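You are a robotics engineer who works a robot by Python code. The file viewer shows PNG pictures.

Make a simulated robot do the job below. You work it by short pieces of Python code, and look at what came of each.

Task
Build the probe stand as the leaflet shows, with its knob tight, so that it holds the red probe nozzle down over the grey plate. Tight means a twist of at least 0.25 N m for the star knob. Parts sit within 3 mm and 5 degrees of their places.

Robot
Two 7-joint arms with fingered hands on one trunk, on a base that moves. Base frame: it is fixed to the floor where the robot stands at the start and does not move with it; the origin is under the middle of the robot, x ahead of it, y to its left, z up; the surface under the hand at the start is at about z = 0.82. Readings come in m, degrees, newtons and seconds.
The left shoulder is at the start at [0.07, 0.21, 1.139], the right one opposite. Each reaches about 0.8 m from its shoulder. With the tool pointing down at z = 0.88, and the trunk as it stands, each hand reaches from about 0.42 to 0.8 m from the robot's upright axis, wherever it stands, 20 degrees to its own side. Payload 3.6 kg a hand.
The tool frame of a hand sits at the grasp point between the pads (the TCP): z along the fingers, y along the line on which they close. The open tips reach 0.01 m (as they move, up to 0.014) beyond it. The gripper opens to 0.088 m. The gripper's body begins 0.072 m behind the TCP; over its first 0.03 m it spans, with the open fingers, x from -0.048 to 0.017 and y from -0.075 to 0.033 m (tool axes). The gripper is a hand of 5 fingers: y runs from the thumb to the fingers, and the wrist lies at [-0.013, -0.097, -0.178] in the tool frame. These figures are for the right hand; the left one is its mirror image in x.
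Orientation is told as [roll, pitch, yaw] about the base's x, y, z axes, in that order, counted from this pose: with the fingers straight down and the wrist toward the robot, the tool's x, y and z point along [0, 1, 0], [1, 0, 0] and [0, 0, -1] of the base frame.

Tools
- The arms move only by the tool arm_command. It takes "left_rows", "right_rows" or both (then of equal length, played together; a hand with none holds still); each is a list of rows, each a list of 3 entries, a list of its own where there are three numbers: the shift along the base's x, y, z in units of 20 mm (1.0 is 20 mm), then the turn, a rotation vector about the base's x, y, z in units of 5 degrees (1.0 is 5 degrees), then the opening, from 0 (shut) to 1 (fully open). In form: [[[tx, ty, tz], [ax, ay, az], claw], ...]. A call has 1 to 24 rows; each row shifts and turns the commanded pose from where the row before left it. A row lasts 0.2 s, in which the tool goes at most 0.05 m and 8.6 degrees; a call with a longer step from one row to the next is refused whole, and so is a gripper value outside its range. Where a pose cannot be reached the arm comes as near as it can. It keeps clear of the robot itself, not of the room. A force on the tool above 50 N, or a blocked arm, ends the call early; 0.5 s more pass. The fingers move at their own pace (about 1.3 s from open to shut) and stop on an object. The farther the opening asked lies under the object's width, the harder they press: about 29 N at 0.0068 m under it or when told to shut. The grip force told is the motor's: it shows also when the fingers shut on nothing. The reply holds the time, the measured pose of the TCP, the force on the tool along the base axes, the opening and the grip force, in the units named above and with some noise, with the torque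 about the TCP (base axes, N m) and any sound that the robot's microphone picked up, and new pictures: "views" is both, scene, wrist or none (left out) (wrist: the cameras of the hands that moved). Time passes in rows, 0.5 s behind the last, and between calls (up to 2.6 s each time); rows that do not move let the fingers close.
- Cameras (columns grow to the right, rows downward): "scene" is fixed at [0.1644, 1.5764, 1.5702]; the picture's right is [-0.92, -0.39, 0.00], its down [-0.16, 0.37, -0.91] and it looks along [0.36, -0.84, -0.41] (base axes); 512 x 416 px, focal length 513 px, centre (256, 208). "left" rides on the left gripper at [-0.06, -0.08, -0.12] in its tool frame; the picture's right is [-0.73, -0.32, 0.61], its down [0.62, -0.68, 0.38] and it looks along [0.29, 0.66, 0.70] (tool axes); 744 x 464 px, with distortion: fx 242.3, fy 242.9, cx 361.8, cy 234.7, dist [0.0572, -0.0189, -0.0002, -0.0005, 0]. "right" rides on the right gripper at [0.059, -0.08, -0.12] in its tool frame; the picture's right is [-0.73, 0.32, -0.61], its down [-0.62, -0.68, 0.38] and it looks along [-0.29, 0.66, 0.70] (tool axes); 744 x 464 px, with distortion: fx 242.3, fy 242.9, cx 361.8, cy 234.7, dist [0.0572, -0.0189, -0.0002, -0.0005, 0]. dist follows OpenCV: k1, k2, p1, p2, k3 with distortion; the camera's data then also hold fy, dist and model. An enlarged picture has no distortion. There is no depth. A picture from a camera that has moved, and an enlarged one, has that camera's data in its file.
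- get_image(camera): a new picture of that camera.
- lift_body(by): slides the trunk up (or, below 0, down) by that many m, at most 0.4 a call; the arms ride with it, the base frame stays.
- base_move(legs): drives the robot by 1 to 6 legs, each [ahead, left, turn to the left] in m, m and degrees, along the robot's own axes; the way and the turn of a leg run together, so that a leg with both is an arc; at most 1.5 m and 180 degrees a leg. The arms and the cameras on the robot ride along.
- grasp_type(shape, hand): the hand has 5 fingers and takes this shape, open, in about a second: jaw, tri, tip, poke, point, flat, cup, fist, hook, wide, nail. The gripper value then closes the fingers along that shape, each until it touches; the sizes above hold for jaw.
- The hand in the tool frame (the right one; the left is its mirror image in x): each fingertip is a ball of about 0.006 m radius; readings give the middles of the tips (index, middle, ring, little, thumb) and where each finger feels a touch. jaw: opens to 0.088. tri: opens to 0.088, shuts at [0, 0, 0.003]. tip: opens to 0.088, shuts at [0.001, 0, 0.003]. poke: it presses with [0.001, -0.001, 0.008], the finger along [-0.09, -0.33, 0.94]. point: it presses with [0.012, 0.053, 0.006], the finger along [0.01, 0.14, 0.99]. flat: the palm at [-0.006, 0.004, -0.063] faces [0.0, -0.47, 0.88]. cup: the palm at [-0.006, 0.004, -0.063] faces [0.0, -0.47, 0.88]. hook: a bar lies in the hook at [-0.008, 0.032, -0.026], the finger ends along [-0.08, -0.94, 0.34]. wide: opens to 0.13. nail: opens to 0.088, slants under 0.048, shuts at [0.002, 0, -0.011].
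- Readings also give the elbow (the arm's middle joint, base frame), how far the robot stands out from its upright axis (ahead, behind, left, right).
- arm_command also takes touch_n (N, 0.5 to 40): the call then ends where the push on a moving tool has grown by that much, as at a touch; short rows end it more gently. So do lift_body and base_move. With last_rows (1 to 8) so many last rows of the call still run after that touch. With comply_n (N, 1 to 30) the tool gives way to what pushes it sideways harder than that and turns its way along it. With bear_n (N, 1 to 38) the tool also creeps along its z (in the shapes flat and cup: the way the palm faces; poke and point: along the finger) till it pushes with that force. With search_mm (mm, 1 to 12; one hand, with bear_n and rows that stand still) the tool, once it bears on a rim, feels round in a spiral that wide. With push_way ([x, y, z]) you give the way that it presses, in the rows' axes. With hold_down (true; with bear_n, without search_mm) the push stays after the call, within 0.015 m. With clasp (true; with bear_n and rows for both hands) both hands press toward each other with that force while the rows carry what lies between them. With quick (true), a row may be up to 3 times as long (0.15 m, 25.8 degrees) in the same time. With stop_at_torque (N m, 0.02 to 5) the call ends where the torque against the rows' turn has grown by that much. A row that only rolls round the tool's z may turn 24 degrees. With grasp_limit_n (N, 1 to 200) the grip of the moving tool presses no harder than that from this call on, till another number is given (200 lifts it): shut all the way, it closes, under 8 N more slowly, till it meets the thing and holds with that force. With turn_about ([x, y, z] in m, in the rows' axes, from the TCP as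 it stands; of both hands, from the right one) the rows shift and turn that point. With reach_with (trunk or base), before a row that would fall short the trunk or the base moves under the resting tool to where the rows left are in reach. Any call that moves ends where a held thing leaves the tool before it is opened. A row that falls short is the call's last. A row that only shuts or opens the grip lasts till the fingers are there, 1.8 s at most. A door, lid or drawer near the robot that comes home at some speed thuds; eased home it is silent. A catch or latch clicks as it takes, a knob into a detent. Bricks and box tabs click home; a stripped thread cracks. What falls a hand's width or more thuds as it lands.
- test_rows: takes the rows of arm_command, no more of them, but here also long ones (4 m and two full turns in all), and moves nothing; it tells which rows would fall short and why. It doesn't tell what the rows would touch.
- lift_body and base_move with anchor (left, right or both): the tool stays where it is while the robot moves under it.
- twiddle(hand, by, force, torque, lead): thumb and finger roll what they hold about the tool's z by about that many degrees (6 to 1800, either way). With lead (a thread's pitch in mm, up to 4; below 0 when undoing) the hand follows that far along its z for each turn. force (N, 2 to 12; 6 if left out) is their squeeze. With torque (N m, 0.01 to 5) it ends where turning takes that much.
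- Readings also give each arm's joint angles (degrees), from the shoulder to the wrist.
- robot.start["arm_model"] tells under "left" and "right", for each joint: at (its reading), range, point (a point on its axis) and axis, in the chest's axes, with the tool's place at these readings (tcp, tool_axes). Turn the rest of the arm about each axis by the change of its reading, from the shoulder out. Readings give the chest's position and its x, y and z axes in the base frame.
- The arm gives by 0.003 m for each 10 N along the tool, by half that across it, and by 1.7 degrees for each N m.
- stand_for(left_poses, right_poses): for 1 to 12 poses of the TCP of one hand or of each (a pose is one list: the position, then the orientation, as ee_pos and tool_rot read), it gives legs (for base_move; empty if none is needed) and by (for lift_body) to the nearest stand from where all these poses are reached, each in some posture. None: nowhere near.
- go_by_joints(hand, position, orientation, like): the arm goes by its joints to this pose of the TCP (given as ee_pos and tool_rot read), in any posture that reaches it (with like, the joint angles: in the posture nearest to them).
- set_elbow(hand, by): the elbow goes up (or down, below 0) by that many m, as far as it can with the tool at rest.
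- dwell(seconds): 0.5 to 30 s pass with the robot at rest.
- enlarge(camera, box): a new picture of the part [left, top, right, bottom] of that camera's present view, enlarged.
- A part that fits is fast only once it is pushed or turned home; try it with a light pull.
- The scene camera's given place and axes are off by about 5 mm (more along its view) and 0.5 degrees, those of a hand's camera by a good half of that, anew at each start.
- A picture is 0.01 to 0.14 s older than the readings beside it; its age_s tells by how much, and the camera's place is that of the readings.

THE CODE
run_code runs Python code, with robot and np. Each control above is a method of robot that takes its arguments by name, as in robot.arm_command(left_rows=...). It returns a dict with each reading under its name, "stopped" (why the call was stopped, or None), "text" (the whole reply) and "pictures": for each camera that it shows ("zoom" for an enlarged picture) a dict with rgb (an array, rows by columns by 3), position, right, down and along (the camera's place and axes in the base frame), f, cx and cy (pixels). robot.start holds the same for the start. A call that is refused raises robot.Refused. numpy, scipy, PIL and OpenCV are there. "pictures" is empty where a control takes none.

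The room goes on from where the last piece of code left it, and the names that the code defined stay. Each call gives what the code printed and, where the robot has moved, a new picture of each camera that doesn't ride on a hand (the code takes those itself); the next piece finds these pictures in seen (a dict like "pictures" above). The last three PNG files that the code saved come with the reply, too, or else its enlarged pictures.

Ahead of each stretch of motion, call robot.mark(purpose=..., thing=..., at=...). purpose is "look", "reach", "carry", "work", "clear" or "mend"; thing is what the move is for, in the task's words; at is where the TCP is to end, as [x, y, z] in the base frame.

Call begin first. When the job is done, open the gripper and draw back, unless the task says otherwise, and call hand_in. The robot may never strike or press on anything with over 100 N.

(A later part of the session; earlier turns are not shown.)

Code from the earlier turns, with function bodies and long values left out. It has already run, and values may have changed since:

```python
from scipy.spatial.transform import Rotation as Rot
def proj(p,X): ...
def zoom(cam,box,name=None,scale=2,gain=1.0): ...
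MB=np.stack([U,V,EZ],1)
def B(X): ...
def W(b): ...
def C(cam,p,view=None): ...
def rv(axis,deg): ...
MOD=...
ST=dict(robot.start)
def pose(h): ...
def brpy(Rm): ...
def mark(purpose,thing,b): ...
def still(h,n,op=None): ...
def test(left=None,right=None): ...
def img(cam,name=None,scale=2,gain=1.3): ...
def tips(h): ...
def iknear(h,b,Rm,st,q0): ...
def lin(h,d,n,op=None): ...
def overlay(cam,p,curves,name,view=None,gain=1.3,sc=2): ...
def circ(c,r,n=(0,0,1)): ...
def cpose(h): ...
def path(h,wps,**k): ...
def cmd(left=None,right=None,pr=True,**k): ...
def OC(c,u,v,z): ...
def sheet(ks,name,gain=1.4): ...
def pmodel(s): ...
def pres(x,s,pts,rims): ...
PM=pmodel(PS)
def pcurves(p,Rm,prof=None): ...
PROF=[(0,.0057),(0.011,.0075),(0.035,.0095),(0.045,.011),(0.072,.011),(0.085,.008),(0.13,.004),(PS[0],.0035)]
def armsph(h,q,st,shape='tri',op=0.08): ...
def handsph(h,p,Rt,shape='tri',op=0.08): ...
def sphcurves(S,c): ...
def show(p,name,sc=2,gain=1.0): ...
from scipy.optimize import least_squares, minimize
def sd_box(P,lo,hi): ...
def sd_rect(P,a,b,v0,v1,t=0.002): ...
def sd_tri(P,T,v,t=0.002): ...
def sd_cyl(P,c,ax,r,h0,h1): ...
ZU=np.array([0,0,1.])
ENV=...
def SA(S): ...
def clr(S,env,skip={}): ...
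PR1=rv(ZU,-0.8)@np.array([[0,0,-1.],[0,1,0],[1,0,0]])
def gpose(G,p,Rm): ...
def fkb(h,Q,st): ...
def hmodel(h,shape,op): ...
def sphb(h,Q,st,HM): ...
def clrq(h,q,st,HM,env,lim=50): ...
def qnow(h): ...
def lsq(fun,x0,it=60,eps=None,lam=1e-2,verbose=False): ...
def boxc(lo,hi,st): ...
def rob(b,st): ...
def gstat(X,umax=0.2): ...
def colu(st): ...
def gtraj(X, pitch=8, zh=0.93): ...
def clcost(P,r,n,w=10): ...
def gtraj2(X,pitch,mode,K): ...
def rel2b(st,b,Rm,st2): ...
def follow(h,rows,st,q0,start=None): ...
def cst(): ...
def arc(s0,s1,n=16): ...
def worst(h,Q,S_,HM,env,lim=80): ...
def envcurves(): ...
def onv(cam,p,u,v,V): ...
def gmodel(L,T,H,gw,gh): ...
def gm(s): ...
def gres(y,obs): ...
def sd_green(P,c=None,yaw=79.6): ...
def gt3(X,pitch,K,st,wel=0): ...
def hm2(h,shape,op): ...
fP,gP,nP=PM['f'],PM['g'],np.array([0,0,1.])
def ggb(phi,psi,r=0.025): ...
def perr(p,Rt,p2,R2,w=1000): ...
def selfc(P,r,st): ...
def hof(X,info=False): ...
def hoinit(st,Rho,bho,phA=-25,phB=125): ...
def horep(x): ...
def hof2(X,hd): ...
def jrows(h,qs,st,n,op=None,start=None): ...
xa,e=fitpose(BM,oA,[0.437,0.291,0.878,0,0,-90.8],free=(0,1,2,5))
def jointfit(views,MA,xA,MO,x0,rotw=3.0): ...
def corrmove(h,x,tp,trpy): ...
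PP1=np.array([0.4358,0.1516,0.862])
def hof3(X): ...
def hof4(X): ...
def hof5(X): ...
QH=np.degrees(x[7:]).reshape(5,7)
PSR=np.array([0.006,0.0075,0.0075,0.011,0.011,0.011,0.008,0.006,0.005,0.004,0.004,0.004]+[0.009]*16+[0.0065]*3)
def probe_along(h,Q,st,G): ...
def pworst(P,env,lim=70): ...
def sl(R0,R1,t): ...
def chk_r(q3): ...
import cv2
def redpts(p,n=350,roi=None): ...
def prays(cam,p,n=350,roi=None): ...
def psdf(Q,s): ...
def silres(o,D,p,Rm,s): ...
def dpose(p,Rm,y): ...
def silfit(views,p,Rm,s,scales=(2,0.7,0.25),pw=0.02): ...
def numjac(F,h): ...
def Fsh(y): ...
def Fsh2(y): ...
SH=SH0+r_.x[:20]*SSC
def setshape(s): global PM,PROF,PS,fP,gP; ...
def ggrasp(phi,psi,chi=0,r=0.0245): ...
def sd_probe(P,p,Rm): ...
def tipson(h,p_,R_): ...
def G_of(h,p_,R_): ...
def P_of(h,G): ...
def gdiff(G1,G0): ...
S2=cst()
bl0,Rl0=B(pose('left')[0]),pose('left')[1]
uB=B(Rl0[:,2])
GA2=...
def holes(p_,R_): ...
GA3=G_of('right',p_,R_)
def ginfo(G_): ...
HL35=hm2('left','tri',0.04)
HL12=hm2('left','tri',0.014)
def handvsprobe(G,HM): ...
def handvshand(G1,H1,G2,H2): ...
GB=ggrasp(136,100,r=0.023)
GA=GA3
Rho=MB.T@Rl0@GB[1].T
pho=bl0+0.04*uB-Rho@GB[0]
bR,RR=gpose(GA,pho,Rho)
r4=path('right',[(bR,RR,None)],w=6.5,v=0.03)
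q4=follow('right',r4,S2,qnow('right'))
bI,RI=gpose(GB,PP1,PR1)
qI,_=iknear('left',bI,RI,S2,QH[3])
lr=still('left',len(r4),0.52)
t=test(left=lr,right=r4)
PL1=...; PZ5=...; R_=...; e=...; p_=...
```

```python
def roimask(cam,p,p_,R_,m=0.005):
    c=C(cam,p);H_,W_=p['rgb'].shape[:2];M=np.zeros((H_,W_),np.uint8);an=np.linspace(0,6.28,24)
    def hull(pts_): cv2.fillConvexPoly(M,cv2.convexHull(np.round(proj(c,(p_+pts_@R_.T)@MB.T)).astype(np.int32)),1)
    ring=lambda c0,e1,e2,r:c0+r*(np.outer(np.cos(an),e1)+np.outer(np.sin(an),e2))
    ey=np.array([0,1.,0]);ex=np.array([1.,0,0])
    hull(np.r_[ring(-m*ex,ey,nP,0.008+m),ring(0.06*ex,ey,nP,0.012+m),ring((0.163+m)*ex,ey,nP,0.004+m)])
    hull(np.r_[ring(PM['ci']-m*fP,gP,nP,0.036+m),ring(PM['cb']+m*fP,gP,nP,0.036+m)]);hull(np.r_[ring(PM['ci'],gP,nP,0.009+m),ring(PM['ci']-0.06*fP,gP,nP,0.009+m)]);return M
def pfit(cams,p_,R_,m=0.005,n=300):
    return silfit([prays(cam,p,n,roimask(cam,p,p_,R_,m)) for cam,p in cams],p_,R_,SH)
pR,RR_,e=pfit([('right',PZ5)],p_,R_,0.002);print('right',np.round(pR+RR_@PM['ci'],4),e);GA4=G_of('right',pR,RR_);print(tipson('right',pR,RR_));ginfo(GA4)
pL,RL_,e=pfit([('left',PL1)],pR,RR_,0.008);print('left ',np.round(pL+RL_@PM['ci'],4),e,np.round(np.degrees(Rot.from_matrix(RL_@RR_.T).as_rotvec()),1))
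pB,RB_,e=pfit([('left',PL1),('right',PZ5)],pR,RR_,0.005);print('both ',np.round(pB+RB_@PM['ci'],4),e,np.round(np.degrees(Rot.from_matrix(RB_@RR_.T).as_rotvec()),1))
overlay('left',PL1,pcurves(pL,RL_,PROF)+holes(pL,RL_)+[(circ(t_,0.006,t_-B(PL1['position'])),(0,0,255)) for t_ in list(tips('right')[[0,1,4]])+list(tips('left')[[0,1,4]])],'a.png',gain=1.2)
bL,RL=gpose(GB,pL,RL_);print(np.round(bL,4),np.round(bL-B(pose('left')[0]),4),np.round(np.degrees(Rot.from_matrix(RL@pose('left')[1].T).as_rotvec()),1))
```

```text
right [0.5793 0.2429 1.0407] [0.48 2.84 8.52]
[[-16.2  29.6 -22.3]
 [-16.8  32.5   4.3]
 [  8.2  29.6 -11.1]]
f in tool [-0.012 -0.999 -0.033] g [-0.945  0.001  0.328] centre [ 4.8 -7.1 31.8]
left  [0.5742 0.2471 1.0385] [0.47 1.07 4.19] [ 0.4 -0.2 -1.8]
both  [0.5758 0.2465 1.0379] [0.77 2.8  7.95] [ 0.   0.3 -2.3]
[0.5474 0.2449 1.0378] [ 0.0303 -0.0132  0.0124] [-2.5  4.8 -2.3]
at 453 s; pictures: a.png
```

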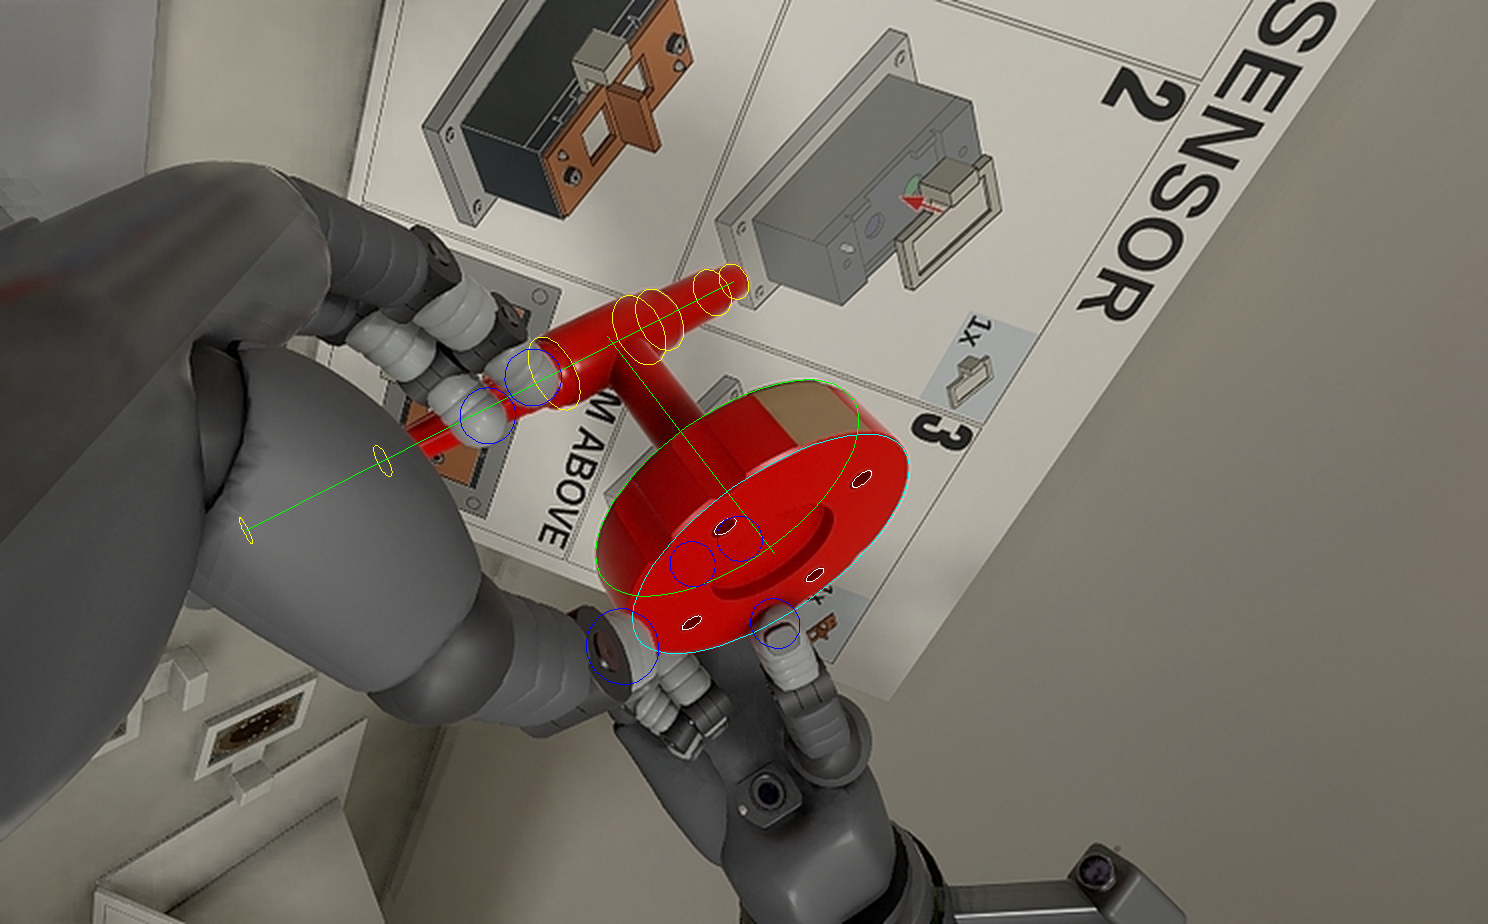

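```python
print(tipson('right',pL,RL_))
bL,RL=gpose(GB,pL,RL_);uL=B(RL[:,2])
lr=path('left',[(bL-0.016*uL,RL,0.5),(bL,RL,0.44)],v=0.01,w=3);ql=follow('left',lr,S2,qnow('left'));print(len(lr),np.round(ql[-1]))
P_,r_s,nm_,_,_,_=sphb('left',ql,S2,hm2('left','tri',0.04));d=(sd_probe(P_.reshape(-1,3),pL,RL_).reshape(len(ql),-1)-r_s);print(np.round(d.min(1)*1000),[nm_[i] for i in d.argmin(1)])
t=test(left=lr)
if 'every row' in t['text'] and d.min()>0.004:
    mark('reach','red probe',bL);cmd(left=lr,touch_n=2.5)
    PL2=zoom('left',[290,130,560,400],'c.png',gain=1.2);PZ6=zoom('right',[235,170,455,410],'b.png',gain=1.2)
    pL2,RL2,e=pfit([('left',PL2)],pL,RL_,0.005);print(np.round((pL2+RL2@PM['ci']-pL-RL_@PM['ci'])*1000,1),e);print(tipson('left',pL2,RL2));print(tipson('right',pL2,RL2))
```

```text
[[-15.6  36.2 -26.4]
 [-16.2  38.   -3.9]
 [  8.8  36.1 -17.3]]
6 [ 102.   39. -117.  107.    8.  -13. -105.]
[16. 11.  9.  9.  8.  5.] ['tip', 'tip', 'tip', 'tip', 'tip', 'tip']
test: every row is in reach
left fingertips at the last pose, as now bent (base frame): [[0.616, -0.001, 1.014], [0.605, -0.01, 1.01], [0.554, 0.022, 1.027], [0.544, 0.02, 1.024], [0.589, -0.004, 1.067]]
t 455.0 stopped: None
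  left [0.5462 0.2437 1.0399] [-133.    69.3   19. ] F [ 0.1  0.5 -0.4] T [0.   0.   0.02] op 0.0376 gf 0.0 q [ 105.   40. -118.  109.    9.  -13. -105.]
   right_touch [[0.0067, 0.0075, 0.0026], [-0.0074, 0.0075, 0.0031], None, None, [-0.0006, -0.0106, 0.0016]]
   left joints allow a turn about the tool's z of [200.0, -310.0]
   lag mm left [-1.3 -1.1  2.1]
[ 1.2 -0.5  0.7] [0.62 2.77 6.2 ]
[[-22.9  20.8 115.6]
 [-22.3  29.8  87.2]
 [ 29.   24.9 102.5]]
[[-15.7  35.1 -24. ]
 [-16.3  36.7  -1.9]
 [  8.8  35.1 -15.7]]
at 455 s; pictures: scene, c.png, b.png
```

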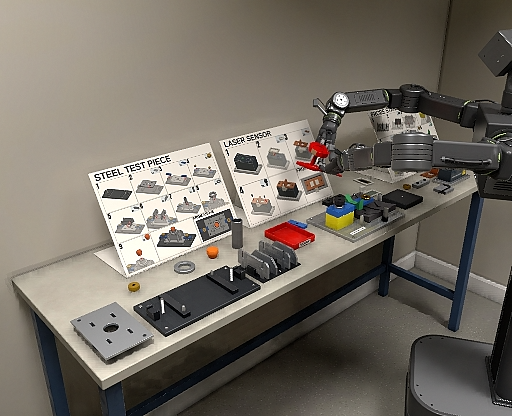

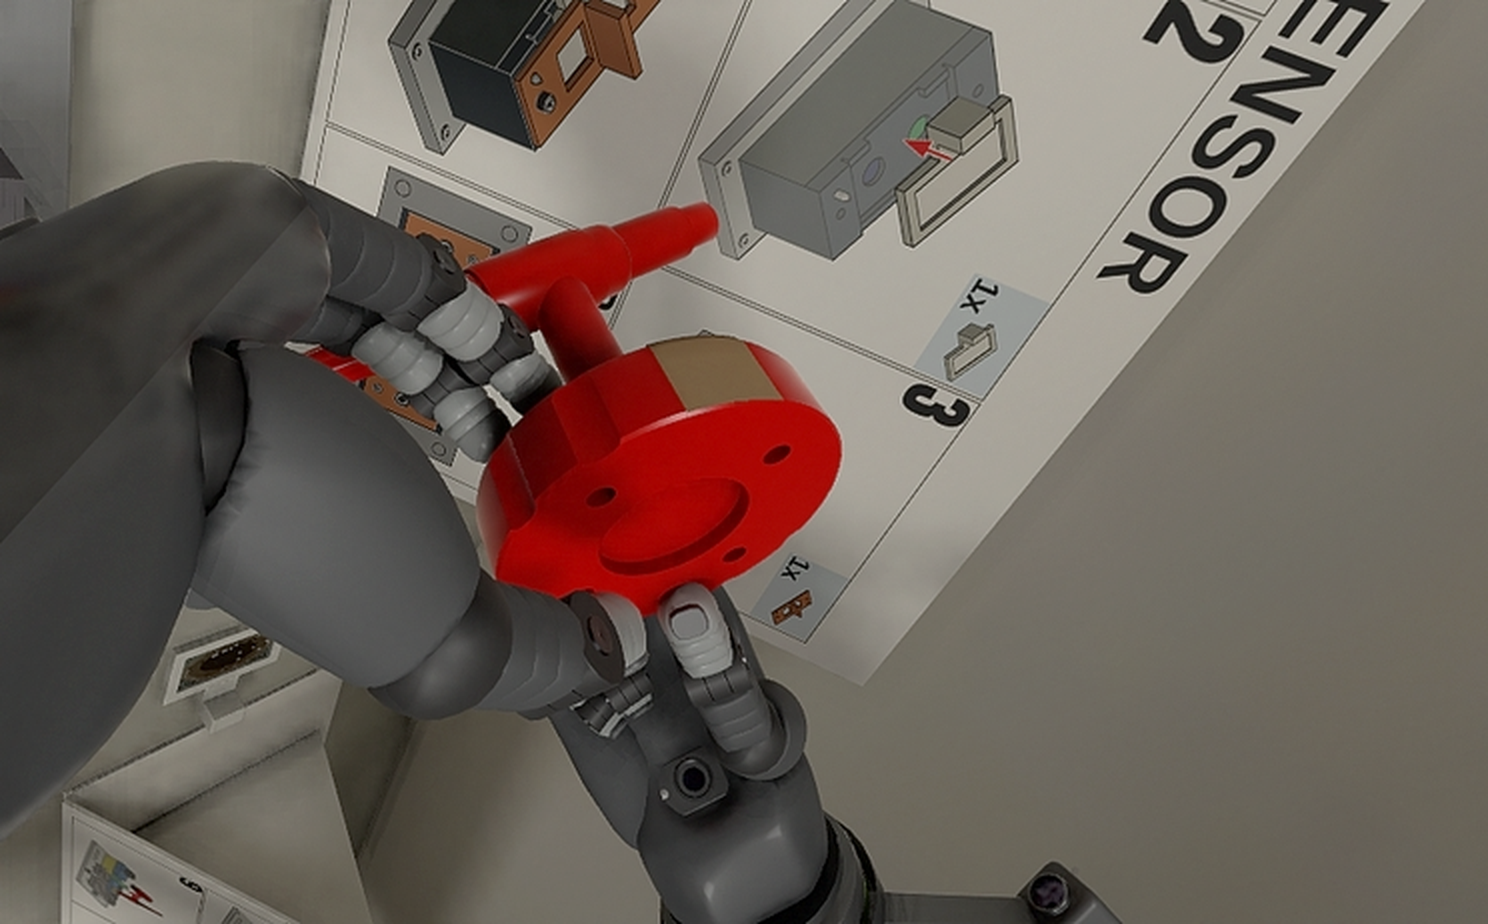

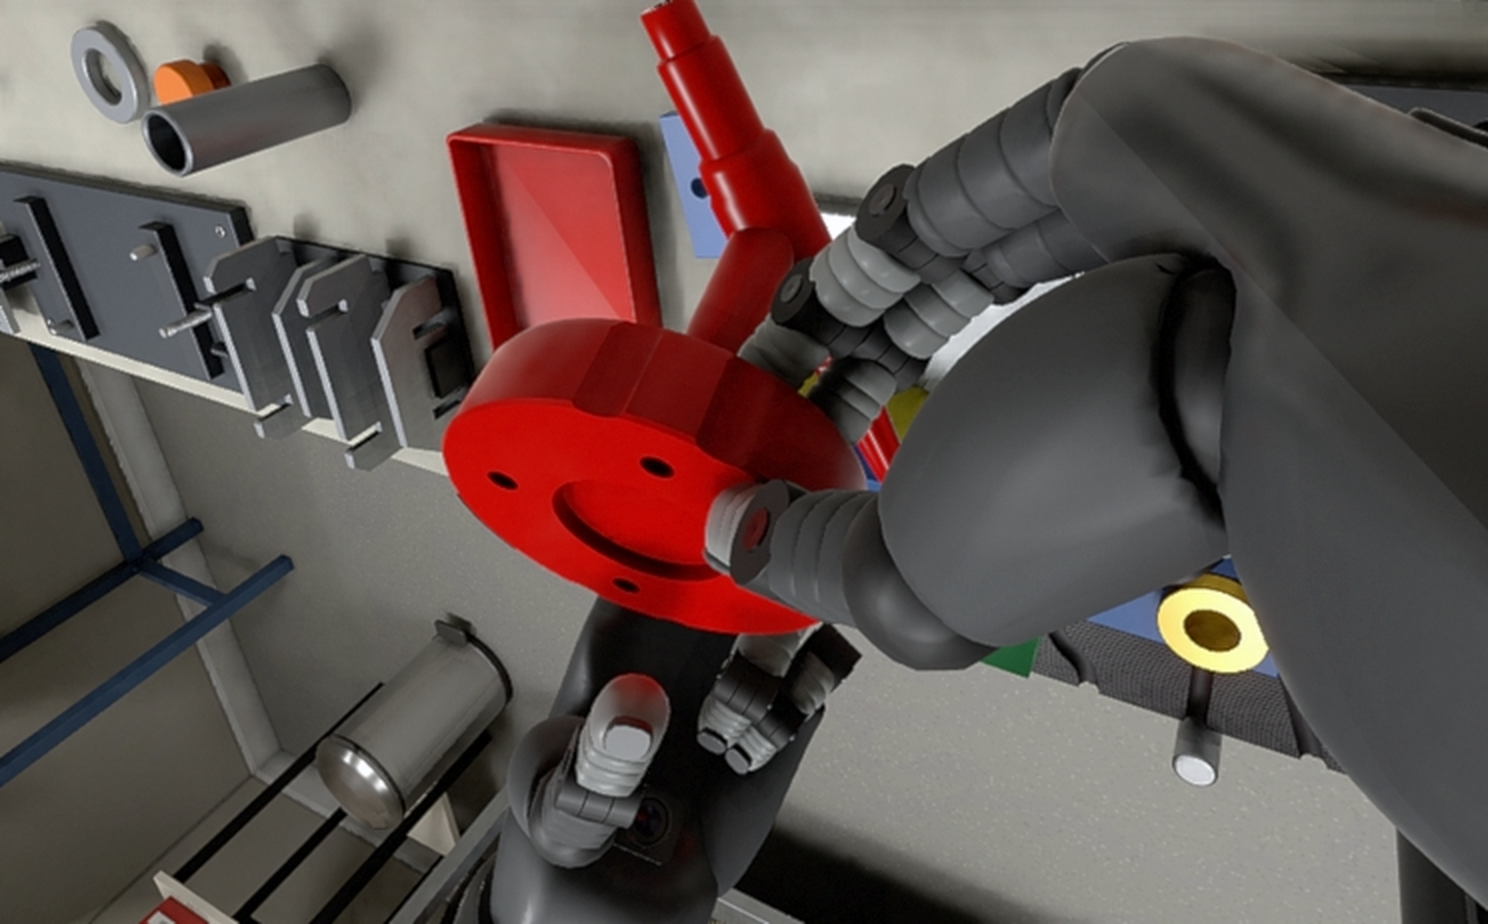

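```python
def scaled(s,k): t=s*k;t[5]=s[5];return t
def sfit(views,p_,R_):
    F=lambda y:np.concatenate([silres(o,D,*dpose(p_,R_,y[:6]),scaled(SH,1+y[6]/100)) for o,D,_ in views]+[y*0.02]);y=np.zeros(7)
    for fs in(1.5,0.6,0.3): r_=least_squares(F,y,jac=numjac(F,0.05),loss='cauchy',f_scale=fs,max_nfev=20);y=r_.x
    return (*dpose(p_,R_,y[:6]),y[6],np.round(np.percentile(np.abs(r_.fun[:-7]),[30,50,75]),2))
for cams in([('left',PL1),('right',PZ5)],[('left',PL2),('right',PZ6)]):
    vs=[prays(c_,p,300,roimask(c_,p,*( (pL2,RL2) if c_=='left' else (pR,RR_)),0.003)) for c_,p in cams]
    p3,R3_,k,e=sfit(vs,pL2,RL2);print(np.round(p3+R3_@PM['ci']*(1+k/100),4),round(k,2),e)
SHs=SH.copy();SH=scaled(SHs,1+k/100);setshape(SH)
print(tipson('left',p3,R3_));print(tipson('right',p3,R3_))
for c_,p in cams:
    a_,b_,e=pfit([(c_,p)],p3,R3_,0.004);print(c_,np.round(a_+b_@PM['ci'],4),e,tipson('left',a_,b_).tolist(),tipson('right',a_,b_).tolist())
```

```text
[0.5766 0.2454 1.0378] 1.85 [0.27 0.56 2.42]
[0.577  0.2445 1.0382] 1.85 [0.28 0.67 3.76]
[[-21.9  22.3 121.5]
 [-21.3  30.1  92.7]
 [ 30.   26.1 108.8]]
[[-14.5  32.7 -24.4]
 [-15.1  34.2  -0.6]
 [ 10.   32.5 -15.4]]
left [0.5779 0.2447 1.038 ] [0.63 2.83 6.31] [[-21.3, 23.1, 120.1], [-20.7, 30.9, 92.2], [30.6, 26.7, 107.4]] [[-14.2, 32.3, -24.0], [-14.7, 34.0, -0.1], [10.4, 32.3, -14.9]]
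right [0.5807 0.2456 1.0395] [0.84 3.11 8.68] [[-23.5, 25.0, 123.3], [-23.9, 33.0, 97.6], [27.7, 33.1, 109.8]] [[-13.5, 31.2, -13.8], [-15.1, 34.1, 10.0], [10.6, 31.2, -0.7]]
at 455 s; pictures: none, as the robot has not moved
```

```python
d_=R3_@(-0.004*fP-0.0025*gP-0.0025*nP);print(np.round(d_*1000,1))
mark('reach','red probe',B(pose('left')[0])+d_)
bq=B(pose('left')[0]);cmd(left=lin('left',d_,2)+still('left',3,0.03),grasp_limit_n=12);print('went',np.round((B(pose('left')[0])-bq)*1000,1),ST['left_fingertips'],ST['right_fingertips'])
PL3=zoom('left',[290,130,560,400],'c.png',gain=1.2);PZ7=zoom('right',[235,150,455,390],'b.png',gain=1.2)
p4,R4_,e=pfit([('left',PL3),('right',PZ7)],p3,R3_,0.005);print(np.round((p4+R4_@PM['ci']-p3-R3_@PM['ci'])*1000,1),e);print(tipson('left',p4,R4_));print(tipson('right',p4,R4_))
```

```text
[ 4.4 -1.  -2.8]
t 457.9 stopped: None
  left [0.5525 0.2433 1.0348] [-132.9   69.3   19.2] F [1.3 0.1 0. ] T [0.04 0.04 0.01] op 0.0105 gf 11.7 q [ 104.   39. -118.  108.    9.  -14. -105.]
   left_mean force [0.63, -0.11, -0.07]
   left_touch [[-0.0067, 0.0063, 0.004], [0.008, 0.0061, 0.0041], None, None, [-0.0003, -0.0124, 0.0018]]
   right_mean force [-0.4, -0.01, 0.22]
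   right_touch [[0.0072, 0.0072, 0.003], [-0.0072, 0.0067, 0.0032], None, None, [0.0008, -0.0109, 0.0029]]
   left joints allow a turn about the tool's z of [200.0, -310.0]
   lag mm left [ 0.7 -0.5 -0.2]
went [ 6.3 -0.4 -5.1] [[-0.0075, 0.0089, 0.0046], [0.0081, 0.0099, 0.0046], [0.0212, -0.0058, -0.0516], [0.0303, -0.006, -0.0568], [-0.0002, -0.0161, 0.0026]] [[0.0066, 0.01, 0.0028], [-0.0072, 0.0111, 0.0031], [-0.0217, -0.0035, -0.0552], [-0.0306, -0.0053, -0.0591], [0.0005, -0.0143, 0.0022]]
[-0.9 -0.8  0.6] [0.61 4.36 8.68]
[[-13.7  16.3 124.2]
 [-14.4  25.2  87.2]
 [ 11.4  21.3 108.2]]
[[-14.5  32.8 -25.3]
 [-15.2  33.9  -1.4]
 [ 10.   31.9 -15.8]]
at 458 s; pictures: scene, c.png, b.png
```

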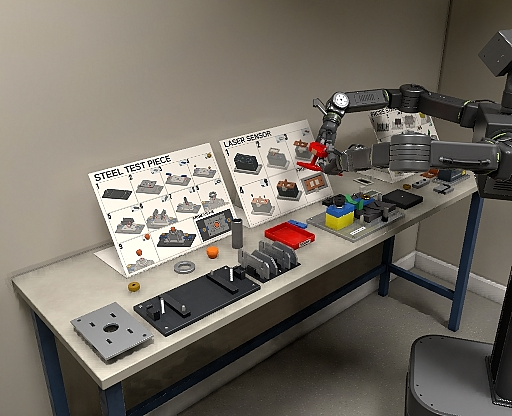

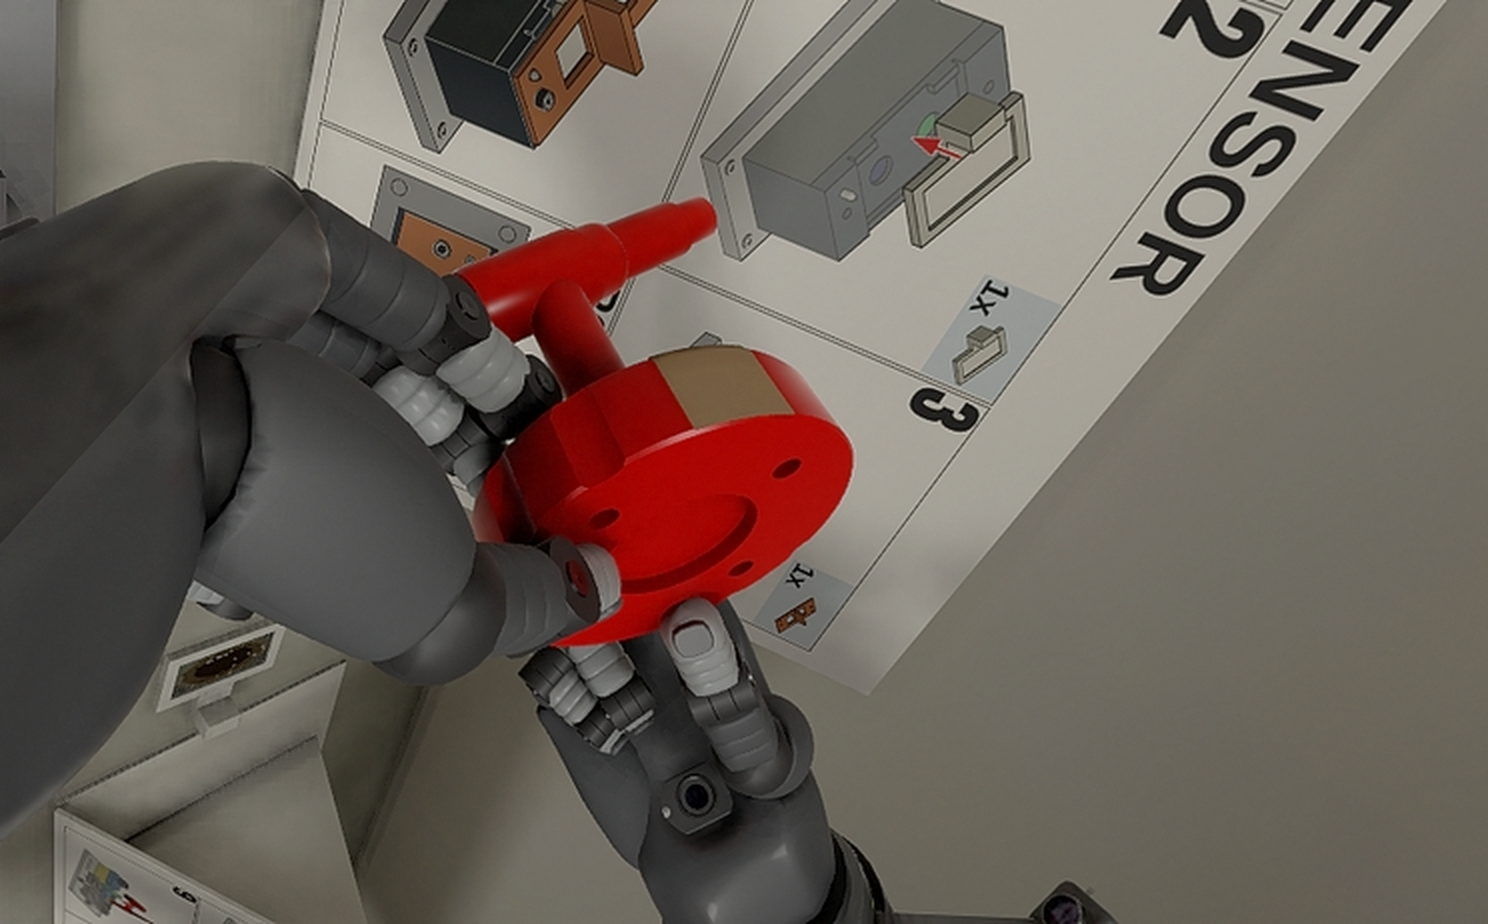

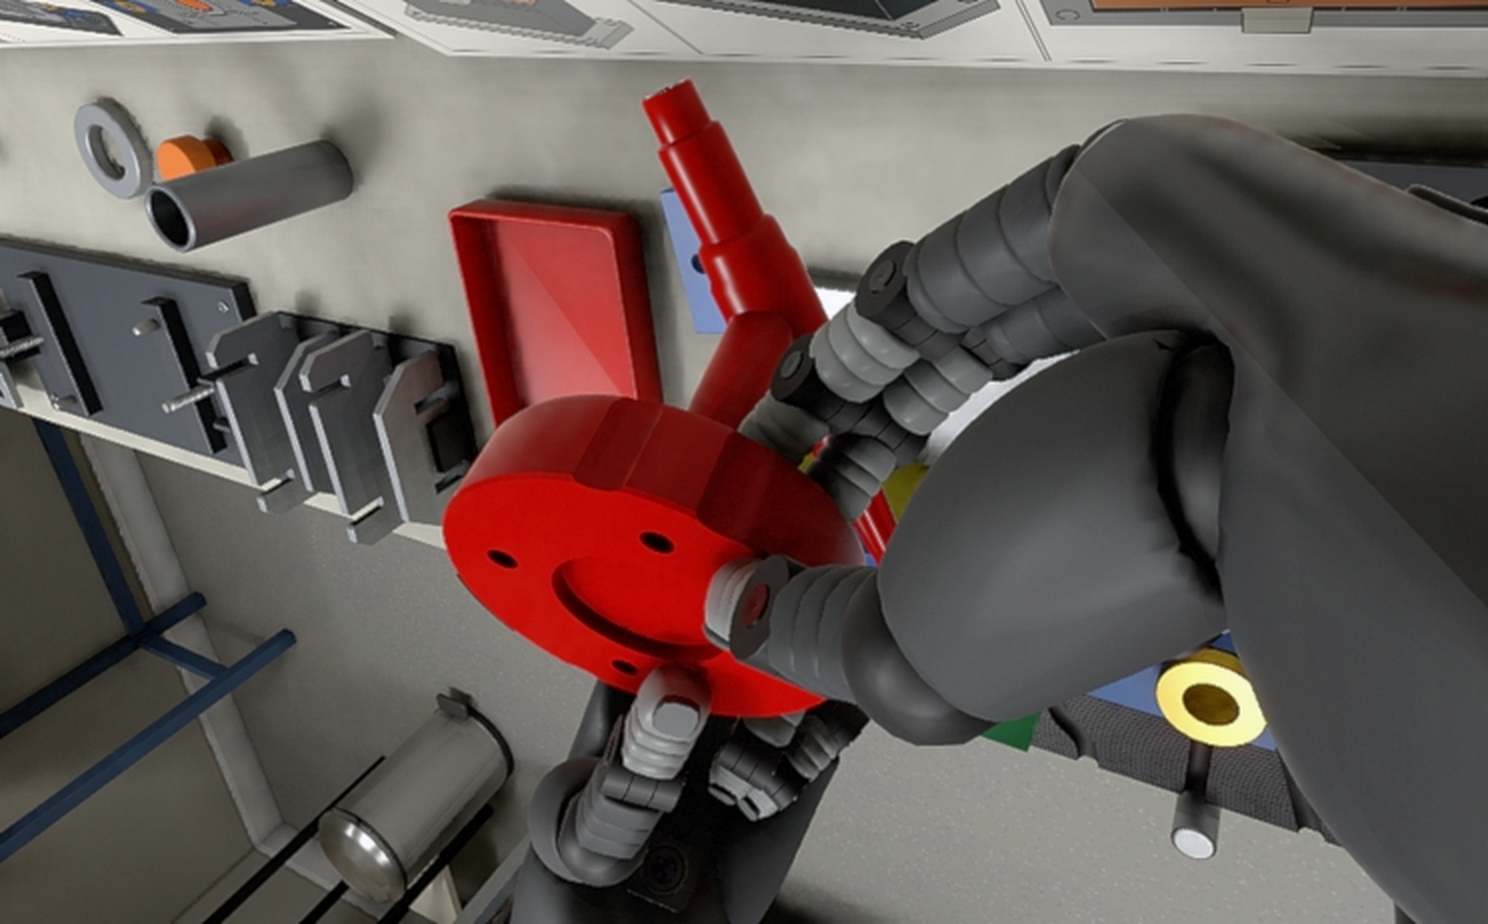

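```python
GB0=G_of('left',p4,R4_)
mark('clear','red probe',B(pose('right')[0]));cmd(right=still('right',2,0.42));print(ST['left_fingertips'],ST['left_touch'],ST['left_force'],ST['left_grasp_force'])
PL4=zoom('left',[290,130,560,400],'c.png',gain=1.2);PZ8=zoom('right',[235,150,455,390],'b.png',gain=1.2)
p5,R5_,e=pfit([('left',PL4),('right',PZ8)],p4,R4_,0.008);GB1=G_of('left',p5,R5_);print(e);ginfo(GB0);ginfo(GB1);print(tipson('left',p5,R5_));print(tipson('right',p5,R5_))
```

```text
t 459.7 stopped: None
  right [0.5945 0.2143 1.0453] [65.6 69.7 14.2] F [-0.   0.5 -0.5] T [ 0.02 -0.   -0.01] op 0.0347 gf 0.0 q [ 96.  36. -96.  74. 133. -57.  99.]
   left_mean force [0.2, 0.15, 0.28]
   left_touch [[-0.0065, 0.0055, 0.0036], [0.0071, 0.0058, 0.0039], None, None, [0.0, -0.0118, 0.0026]]
   right_mean force [0.0, -0.04, 0.05]
   right joints allow a turn about the tool's z of [30.0, -150.0]
   lag mm right [ 2.4 -0.3  2.1]
[[-0.0071, 0.0099, 0.0042], [0.0063, 0.0101, 0.004], [0.0202, -0.0064, -0.0541], [0.0302, -0.0056, -0.0587], [-0.0002, -0.0161, 0.0026]] [[-0.0065, 0.0055, 0.0036], [0.0071, 0.0058, 0.0039], None, None, [0.0, -0.0118, 0.0026]] [0.2, -0.7, 0.8] 12.1
[0.65 4.25 8.68]
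f in tool [ 0.023 -0.999  0.023] g [ 0.746  0.002 -0.666] centre [-11.2  -4.5  20.8]
f in tool [ 0.012 -1.     0.015] g [ 0.743 -0.001 -0.669] centre [-11.4  -4.4  20.7]
[[-14.5  16.8 122.7]
 [-14.6  24.3  90.6]
 [ 11.5  21.3 106.8]]
[[-28.9  31.7 -23.6]
 [-28.6  33.8  -1.9]
 [ 20.5  31.  -14.9]]
at 460 s; pictures: scene, c.png, b.png
```

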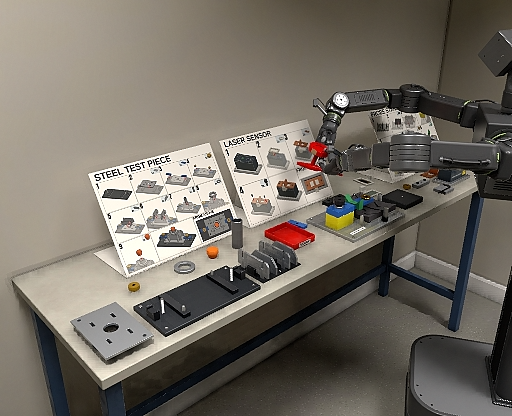

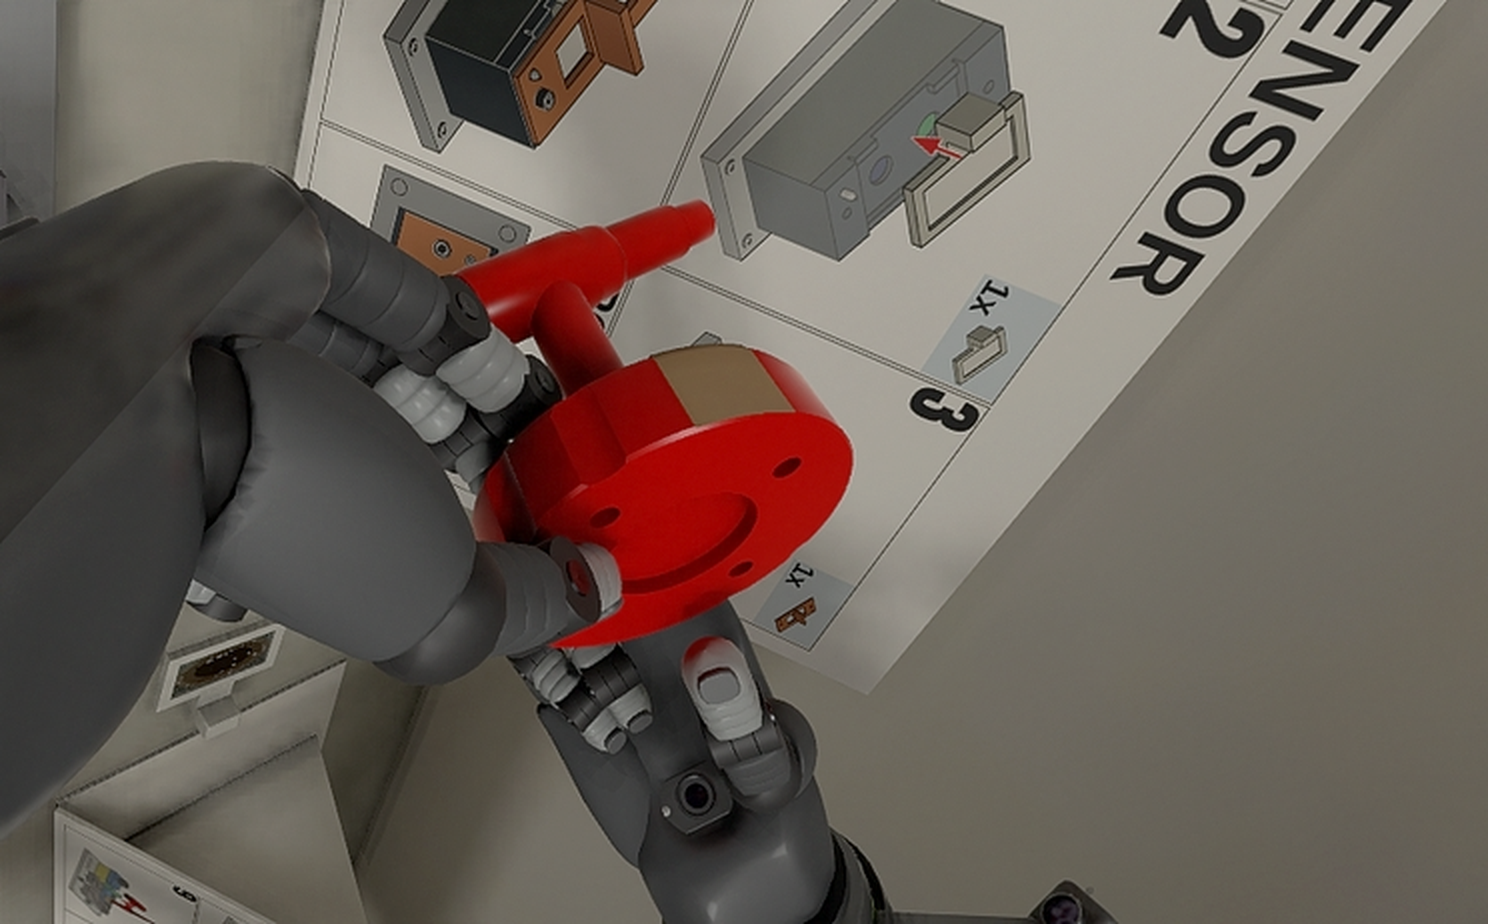

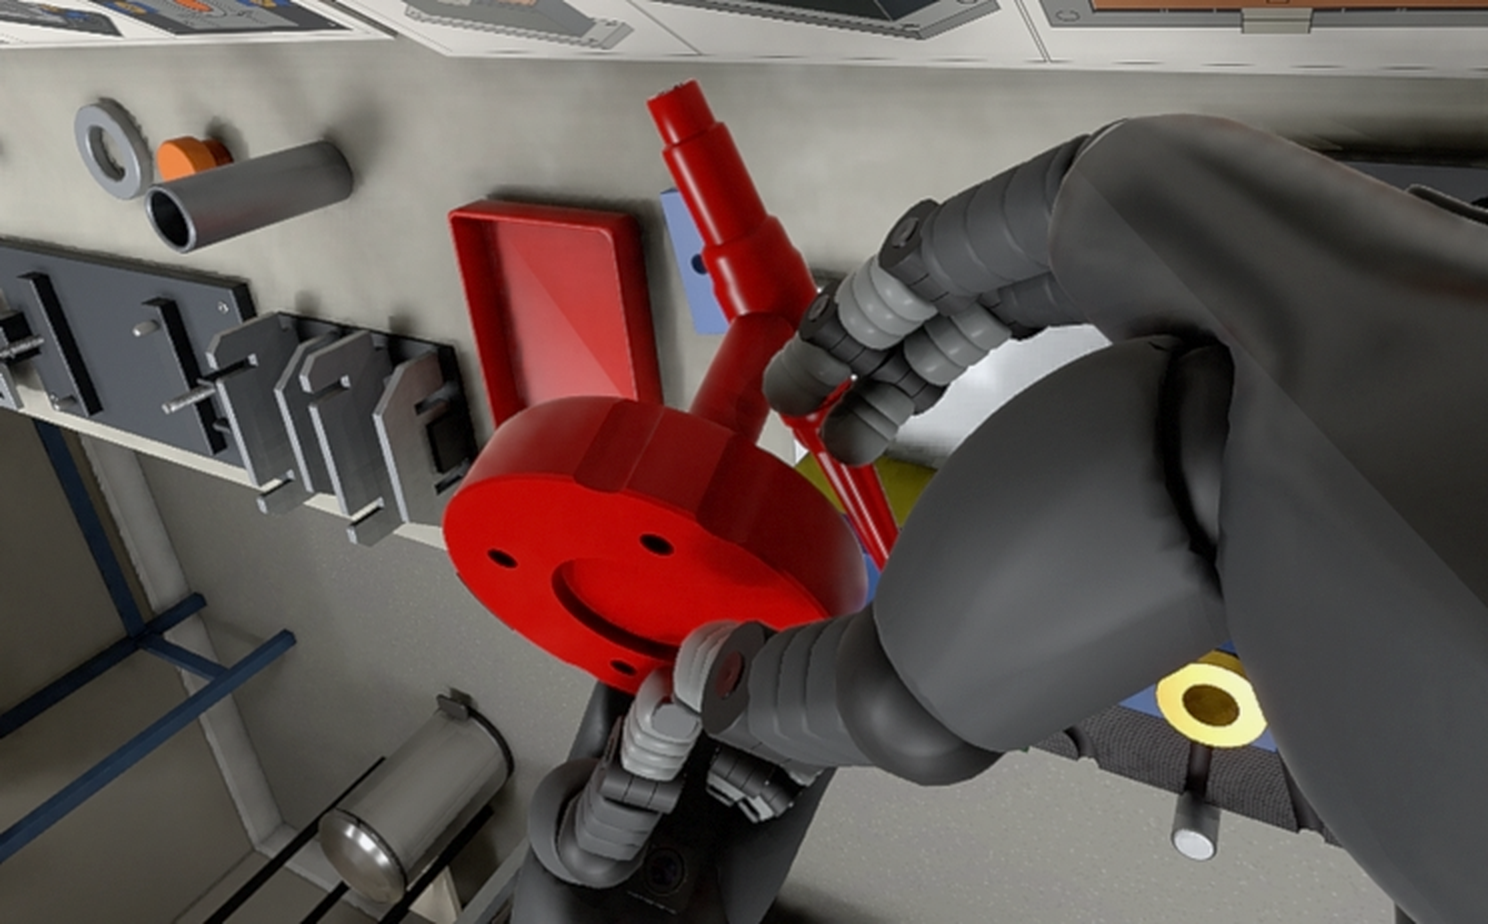

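```python
PSP2=np.array([[a,0,0] for a in np.linspace(0,0.165,12)]+[PM['ci']+0.008*fP+0.03*(np.cos(a)*gP+np.sin(a)*nP) for a in np.arange(0,6.2,0.39)]+[PM['ci']-t*fP for t in(0.01,0.025,0.04)])
S2=cst();BC=xa[:3]+rv(ZU,xa[5])@[0.1405,0,0.0115]+[0,0,0.006];print('bush top',np.round(BC,4))
PR1=rv(ZU,-0.55)@np.array([[0,0,-1.],[0,1,0],[1,0,0]])
bI,RI=gpose(GB1,BC+[0,0,0.016],PR1);print(np.round(bI,4),np.round(brpy(RI),1))
br0,Rr0=B(cpose('right')[0]),cpose('right')[1];bl0,Rl0=B(cpose('left')[0]),cpose('left')[1];zR=B(Rr0[:,2])
PRn=img('right');bP=np.array([0.455,0.01,1.02])
print('bush px',proj(dict(PRn,position=np.array(PRn['position'])+W(bP-br0)),[W(BC),W(BC+[0,0.065,0.02]),W(BC+[0,0,0.13])]))
rr=path('right',[(br0-0.04*zR,None,0.42),([0.56,0.07,1.04],None,0.42),(bP,None,0.42)],v=0.03);nr=len(rr)
lr=path('left',[([0.485,0.235,1.05],sl(Rl0,RI,0.6),None),(bI+[0,0,0.012],RI,None),(bI,RI,None)],w=7.5,v=0.03);nl=len(lr);print(nr,nl)
lr=still('left',3)+lr;n=max(len(lr),nr);rr=rr+still('right',n-nr,0.42)
ql=follow('left',lr,S2,qnow('left'));qr=follow('right',rr,S2,qnow('right'));lo,hi=MOD['left']['rng'].T
print(n,np.round(ql[-1]),np.round(np.minimum(ql-lo,hi-ql).min(0)),np.round(qr[-1]),np.round(np.minimum(qr-lo,hi-qr).min(0)))
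P=probe_along('left',ql,S2,GB1);HR4=hm2('right','tri',0.037);SL_=sphb('left',ql,S2,HL12);SR_=sphb('right',qr,S2,HR4)
print(pworst(P,ENV),worst('left',ql,S2,HL12,ENV,60),worst('right',qr,S2,HR4,ENV,60))
print('probe-right',np.round((np.linalg.norm(P[:,:,None]-SR_[0][:,None],axis=3)-PSR[:,None]-SR_[1]).min((1,2))*1000))
print('left-right',np.round((np.linalg.norm(SL_[0][:,:,None]-SR_[0][:,None],axis=3)-SL_[1][:,None]-SR_[1]).min((1,2))*1000))
```

```text
bush top [0.4359 0.1516 0.8963]
[0.4288 0.2081 1.0047] [ 48.3  15.5 -89.4]
bush px [[307.7817 218.4421]
 [260.5151 218.006 ]
 [215.3647 266.8403]]
13 19
22 [ 126.   39. -128.  125.   93.  -17.  -60.] [40. 59. 18. 18. 67. 61. 67.] [  99.   83. -100.  128.  123.  -52.  107.] [71. 60. 47. 16. 29. 18. 65.]
{'arm': (10, 0, 21), 'rest': (27, 0, 16), 'plate': (37, 0, 21), 'knob': (44, 20, 21), 'laserleaf': (55, 0, 1)} {} {'laserleaf': (52, 'knuck', 2)}
probe-right [  9.  29.  46.  67.  91. 112. 130. 136. 134. 132. 134. 138. 140. 138. 137. 136. 135. 129. 124. 120. 119. 119.]
left-right [ 45.  67.  84. 101. 118. 134. 147. 151. 153. 157. 161. 165. 164. 161. 157. 154. 151. 149. 148. 147. 147. 146.]
at 460 s; pictures: none, as the robot has not moved
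```

```python
t=test(left=lr,right=rr)
if 'every row' in t['text']:
    mark('carry','red probe',bI);cmd(left=lr,right=rr);print(ST['left_fingertips'])
    IL1=zoom('left',[290,130,520,360],'c.png',gain=1.2);IR1=zoom('right',[200,160,360,290],'b.png',gain=1.1);IS1=zoom('scene',[325,150,395,230],'a.png',gain=1.2)
```

```text
test: every row is in reach
left fingertips at the last pose, as now bent (base frame): [[0.471, 0.007, 0.995], [0.478, 0.0, 1.005], [0.448, 0.016, 1.056], [0.449, 0.012, 1.066], [0.483, 0.027, 1.008]]
right fingertips at the last pose, as now bent (base frame): [[0.433, -0.173, 1.0], [0.42, -0.176, 0.996], [0.408, -0.227, 1.027], [0.401, -0.234, 1.026], [0.41, -0.172, 1.044]]
t 464.6 stopped: None
  left [0.4273 0.2071 1.006 ] [ 47.9  15.5 -89.7] F [ 0.4 -0.2 -1. ] T [0.01 0.03 0.  ] op 0.0106 gf 12.1 q [ 123.   42. -124.  126.   91.  -21.  -59.]
  right [0.4559 0.0103 1.02  ] [65.6 69.7 14.2] F [-0.3 -0.9  0.5] T [0.01 0.02 0.02] op 0.0347 gf 0.1 q [ 96.  83. -98. 129. 122. -51. 107.]
   left_touch [[-0.0069, 0.0063, 0.0037], [0.0066, 0.0058, 0.0041], None, None, [-0.0013, -0.0115, 0.0013]]
   left joints allow a turn about the tool's z of [180.0, 0.0]
   right joints allow a turn about the tool's z of [60.0, -40.0]
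   lag mm left [-1.5 -1.1  1.3]
   lag mm right [0.9 0.3 0. ]
[[-0.0071, 0.0099, 0.0042], [0.0063, 0.0101, 0.004], [0.0204, -0.0049, -0.0553], [0.0313, -0.005, -0.059], [-0.0009, -0.0148, 0.0015]]
at 465 s; pictures: scene, c.png, b.png, a.png
```

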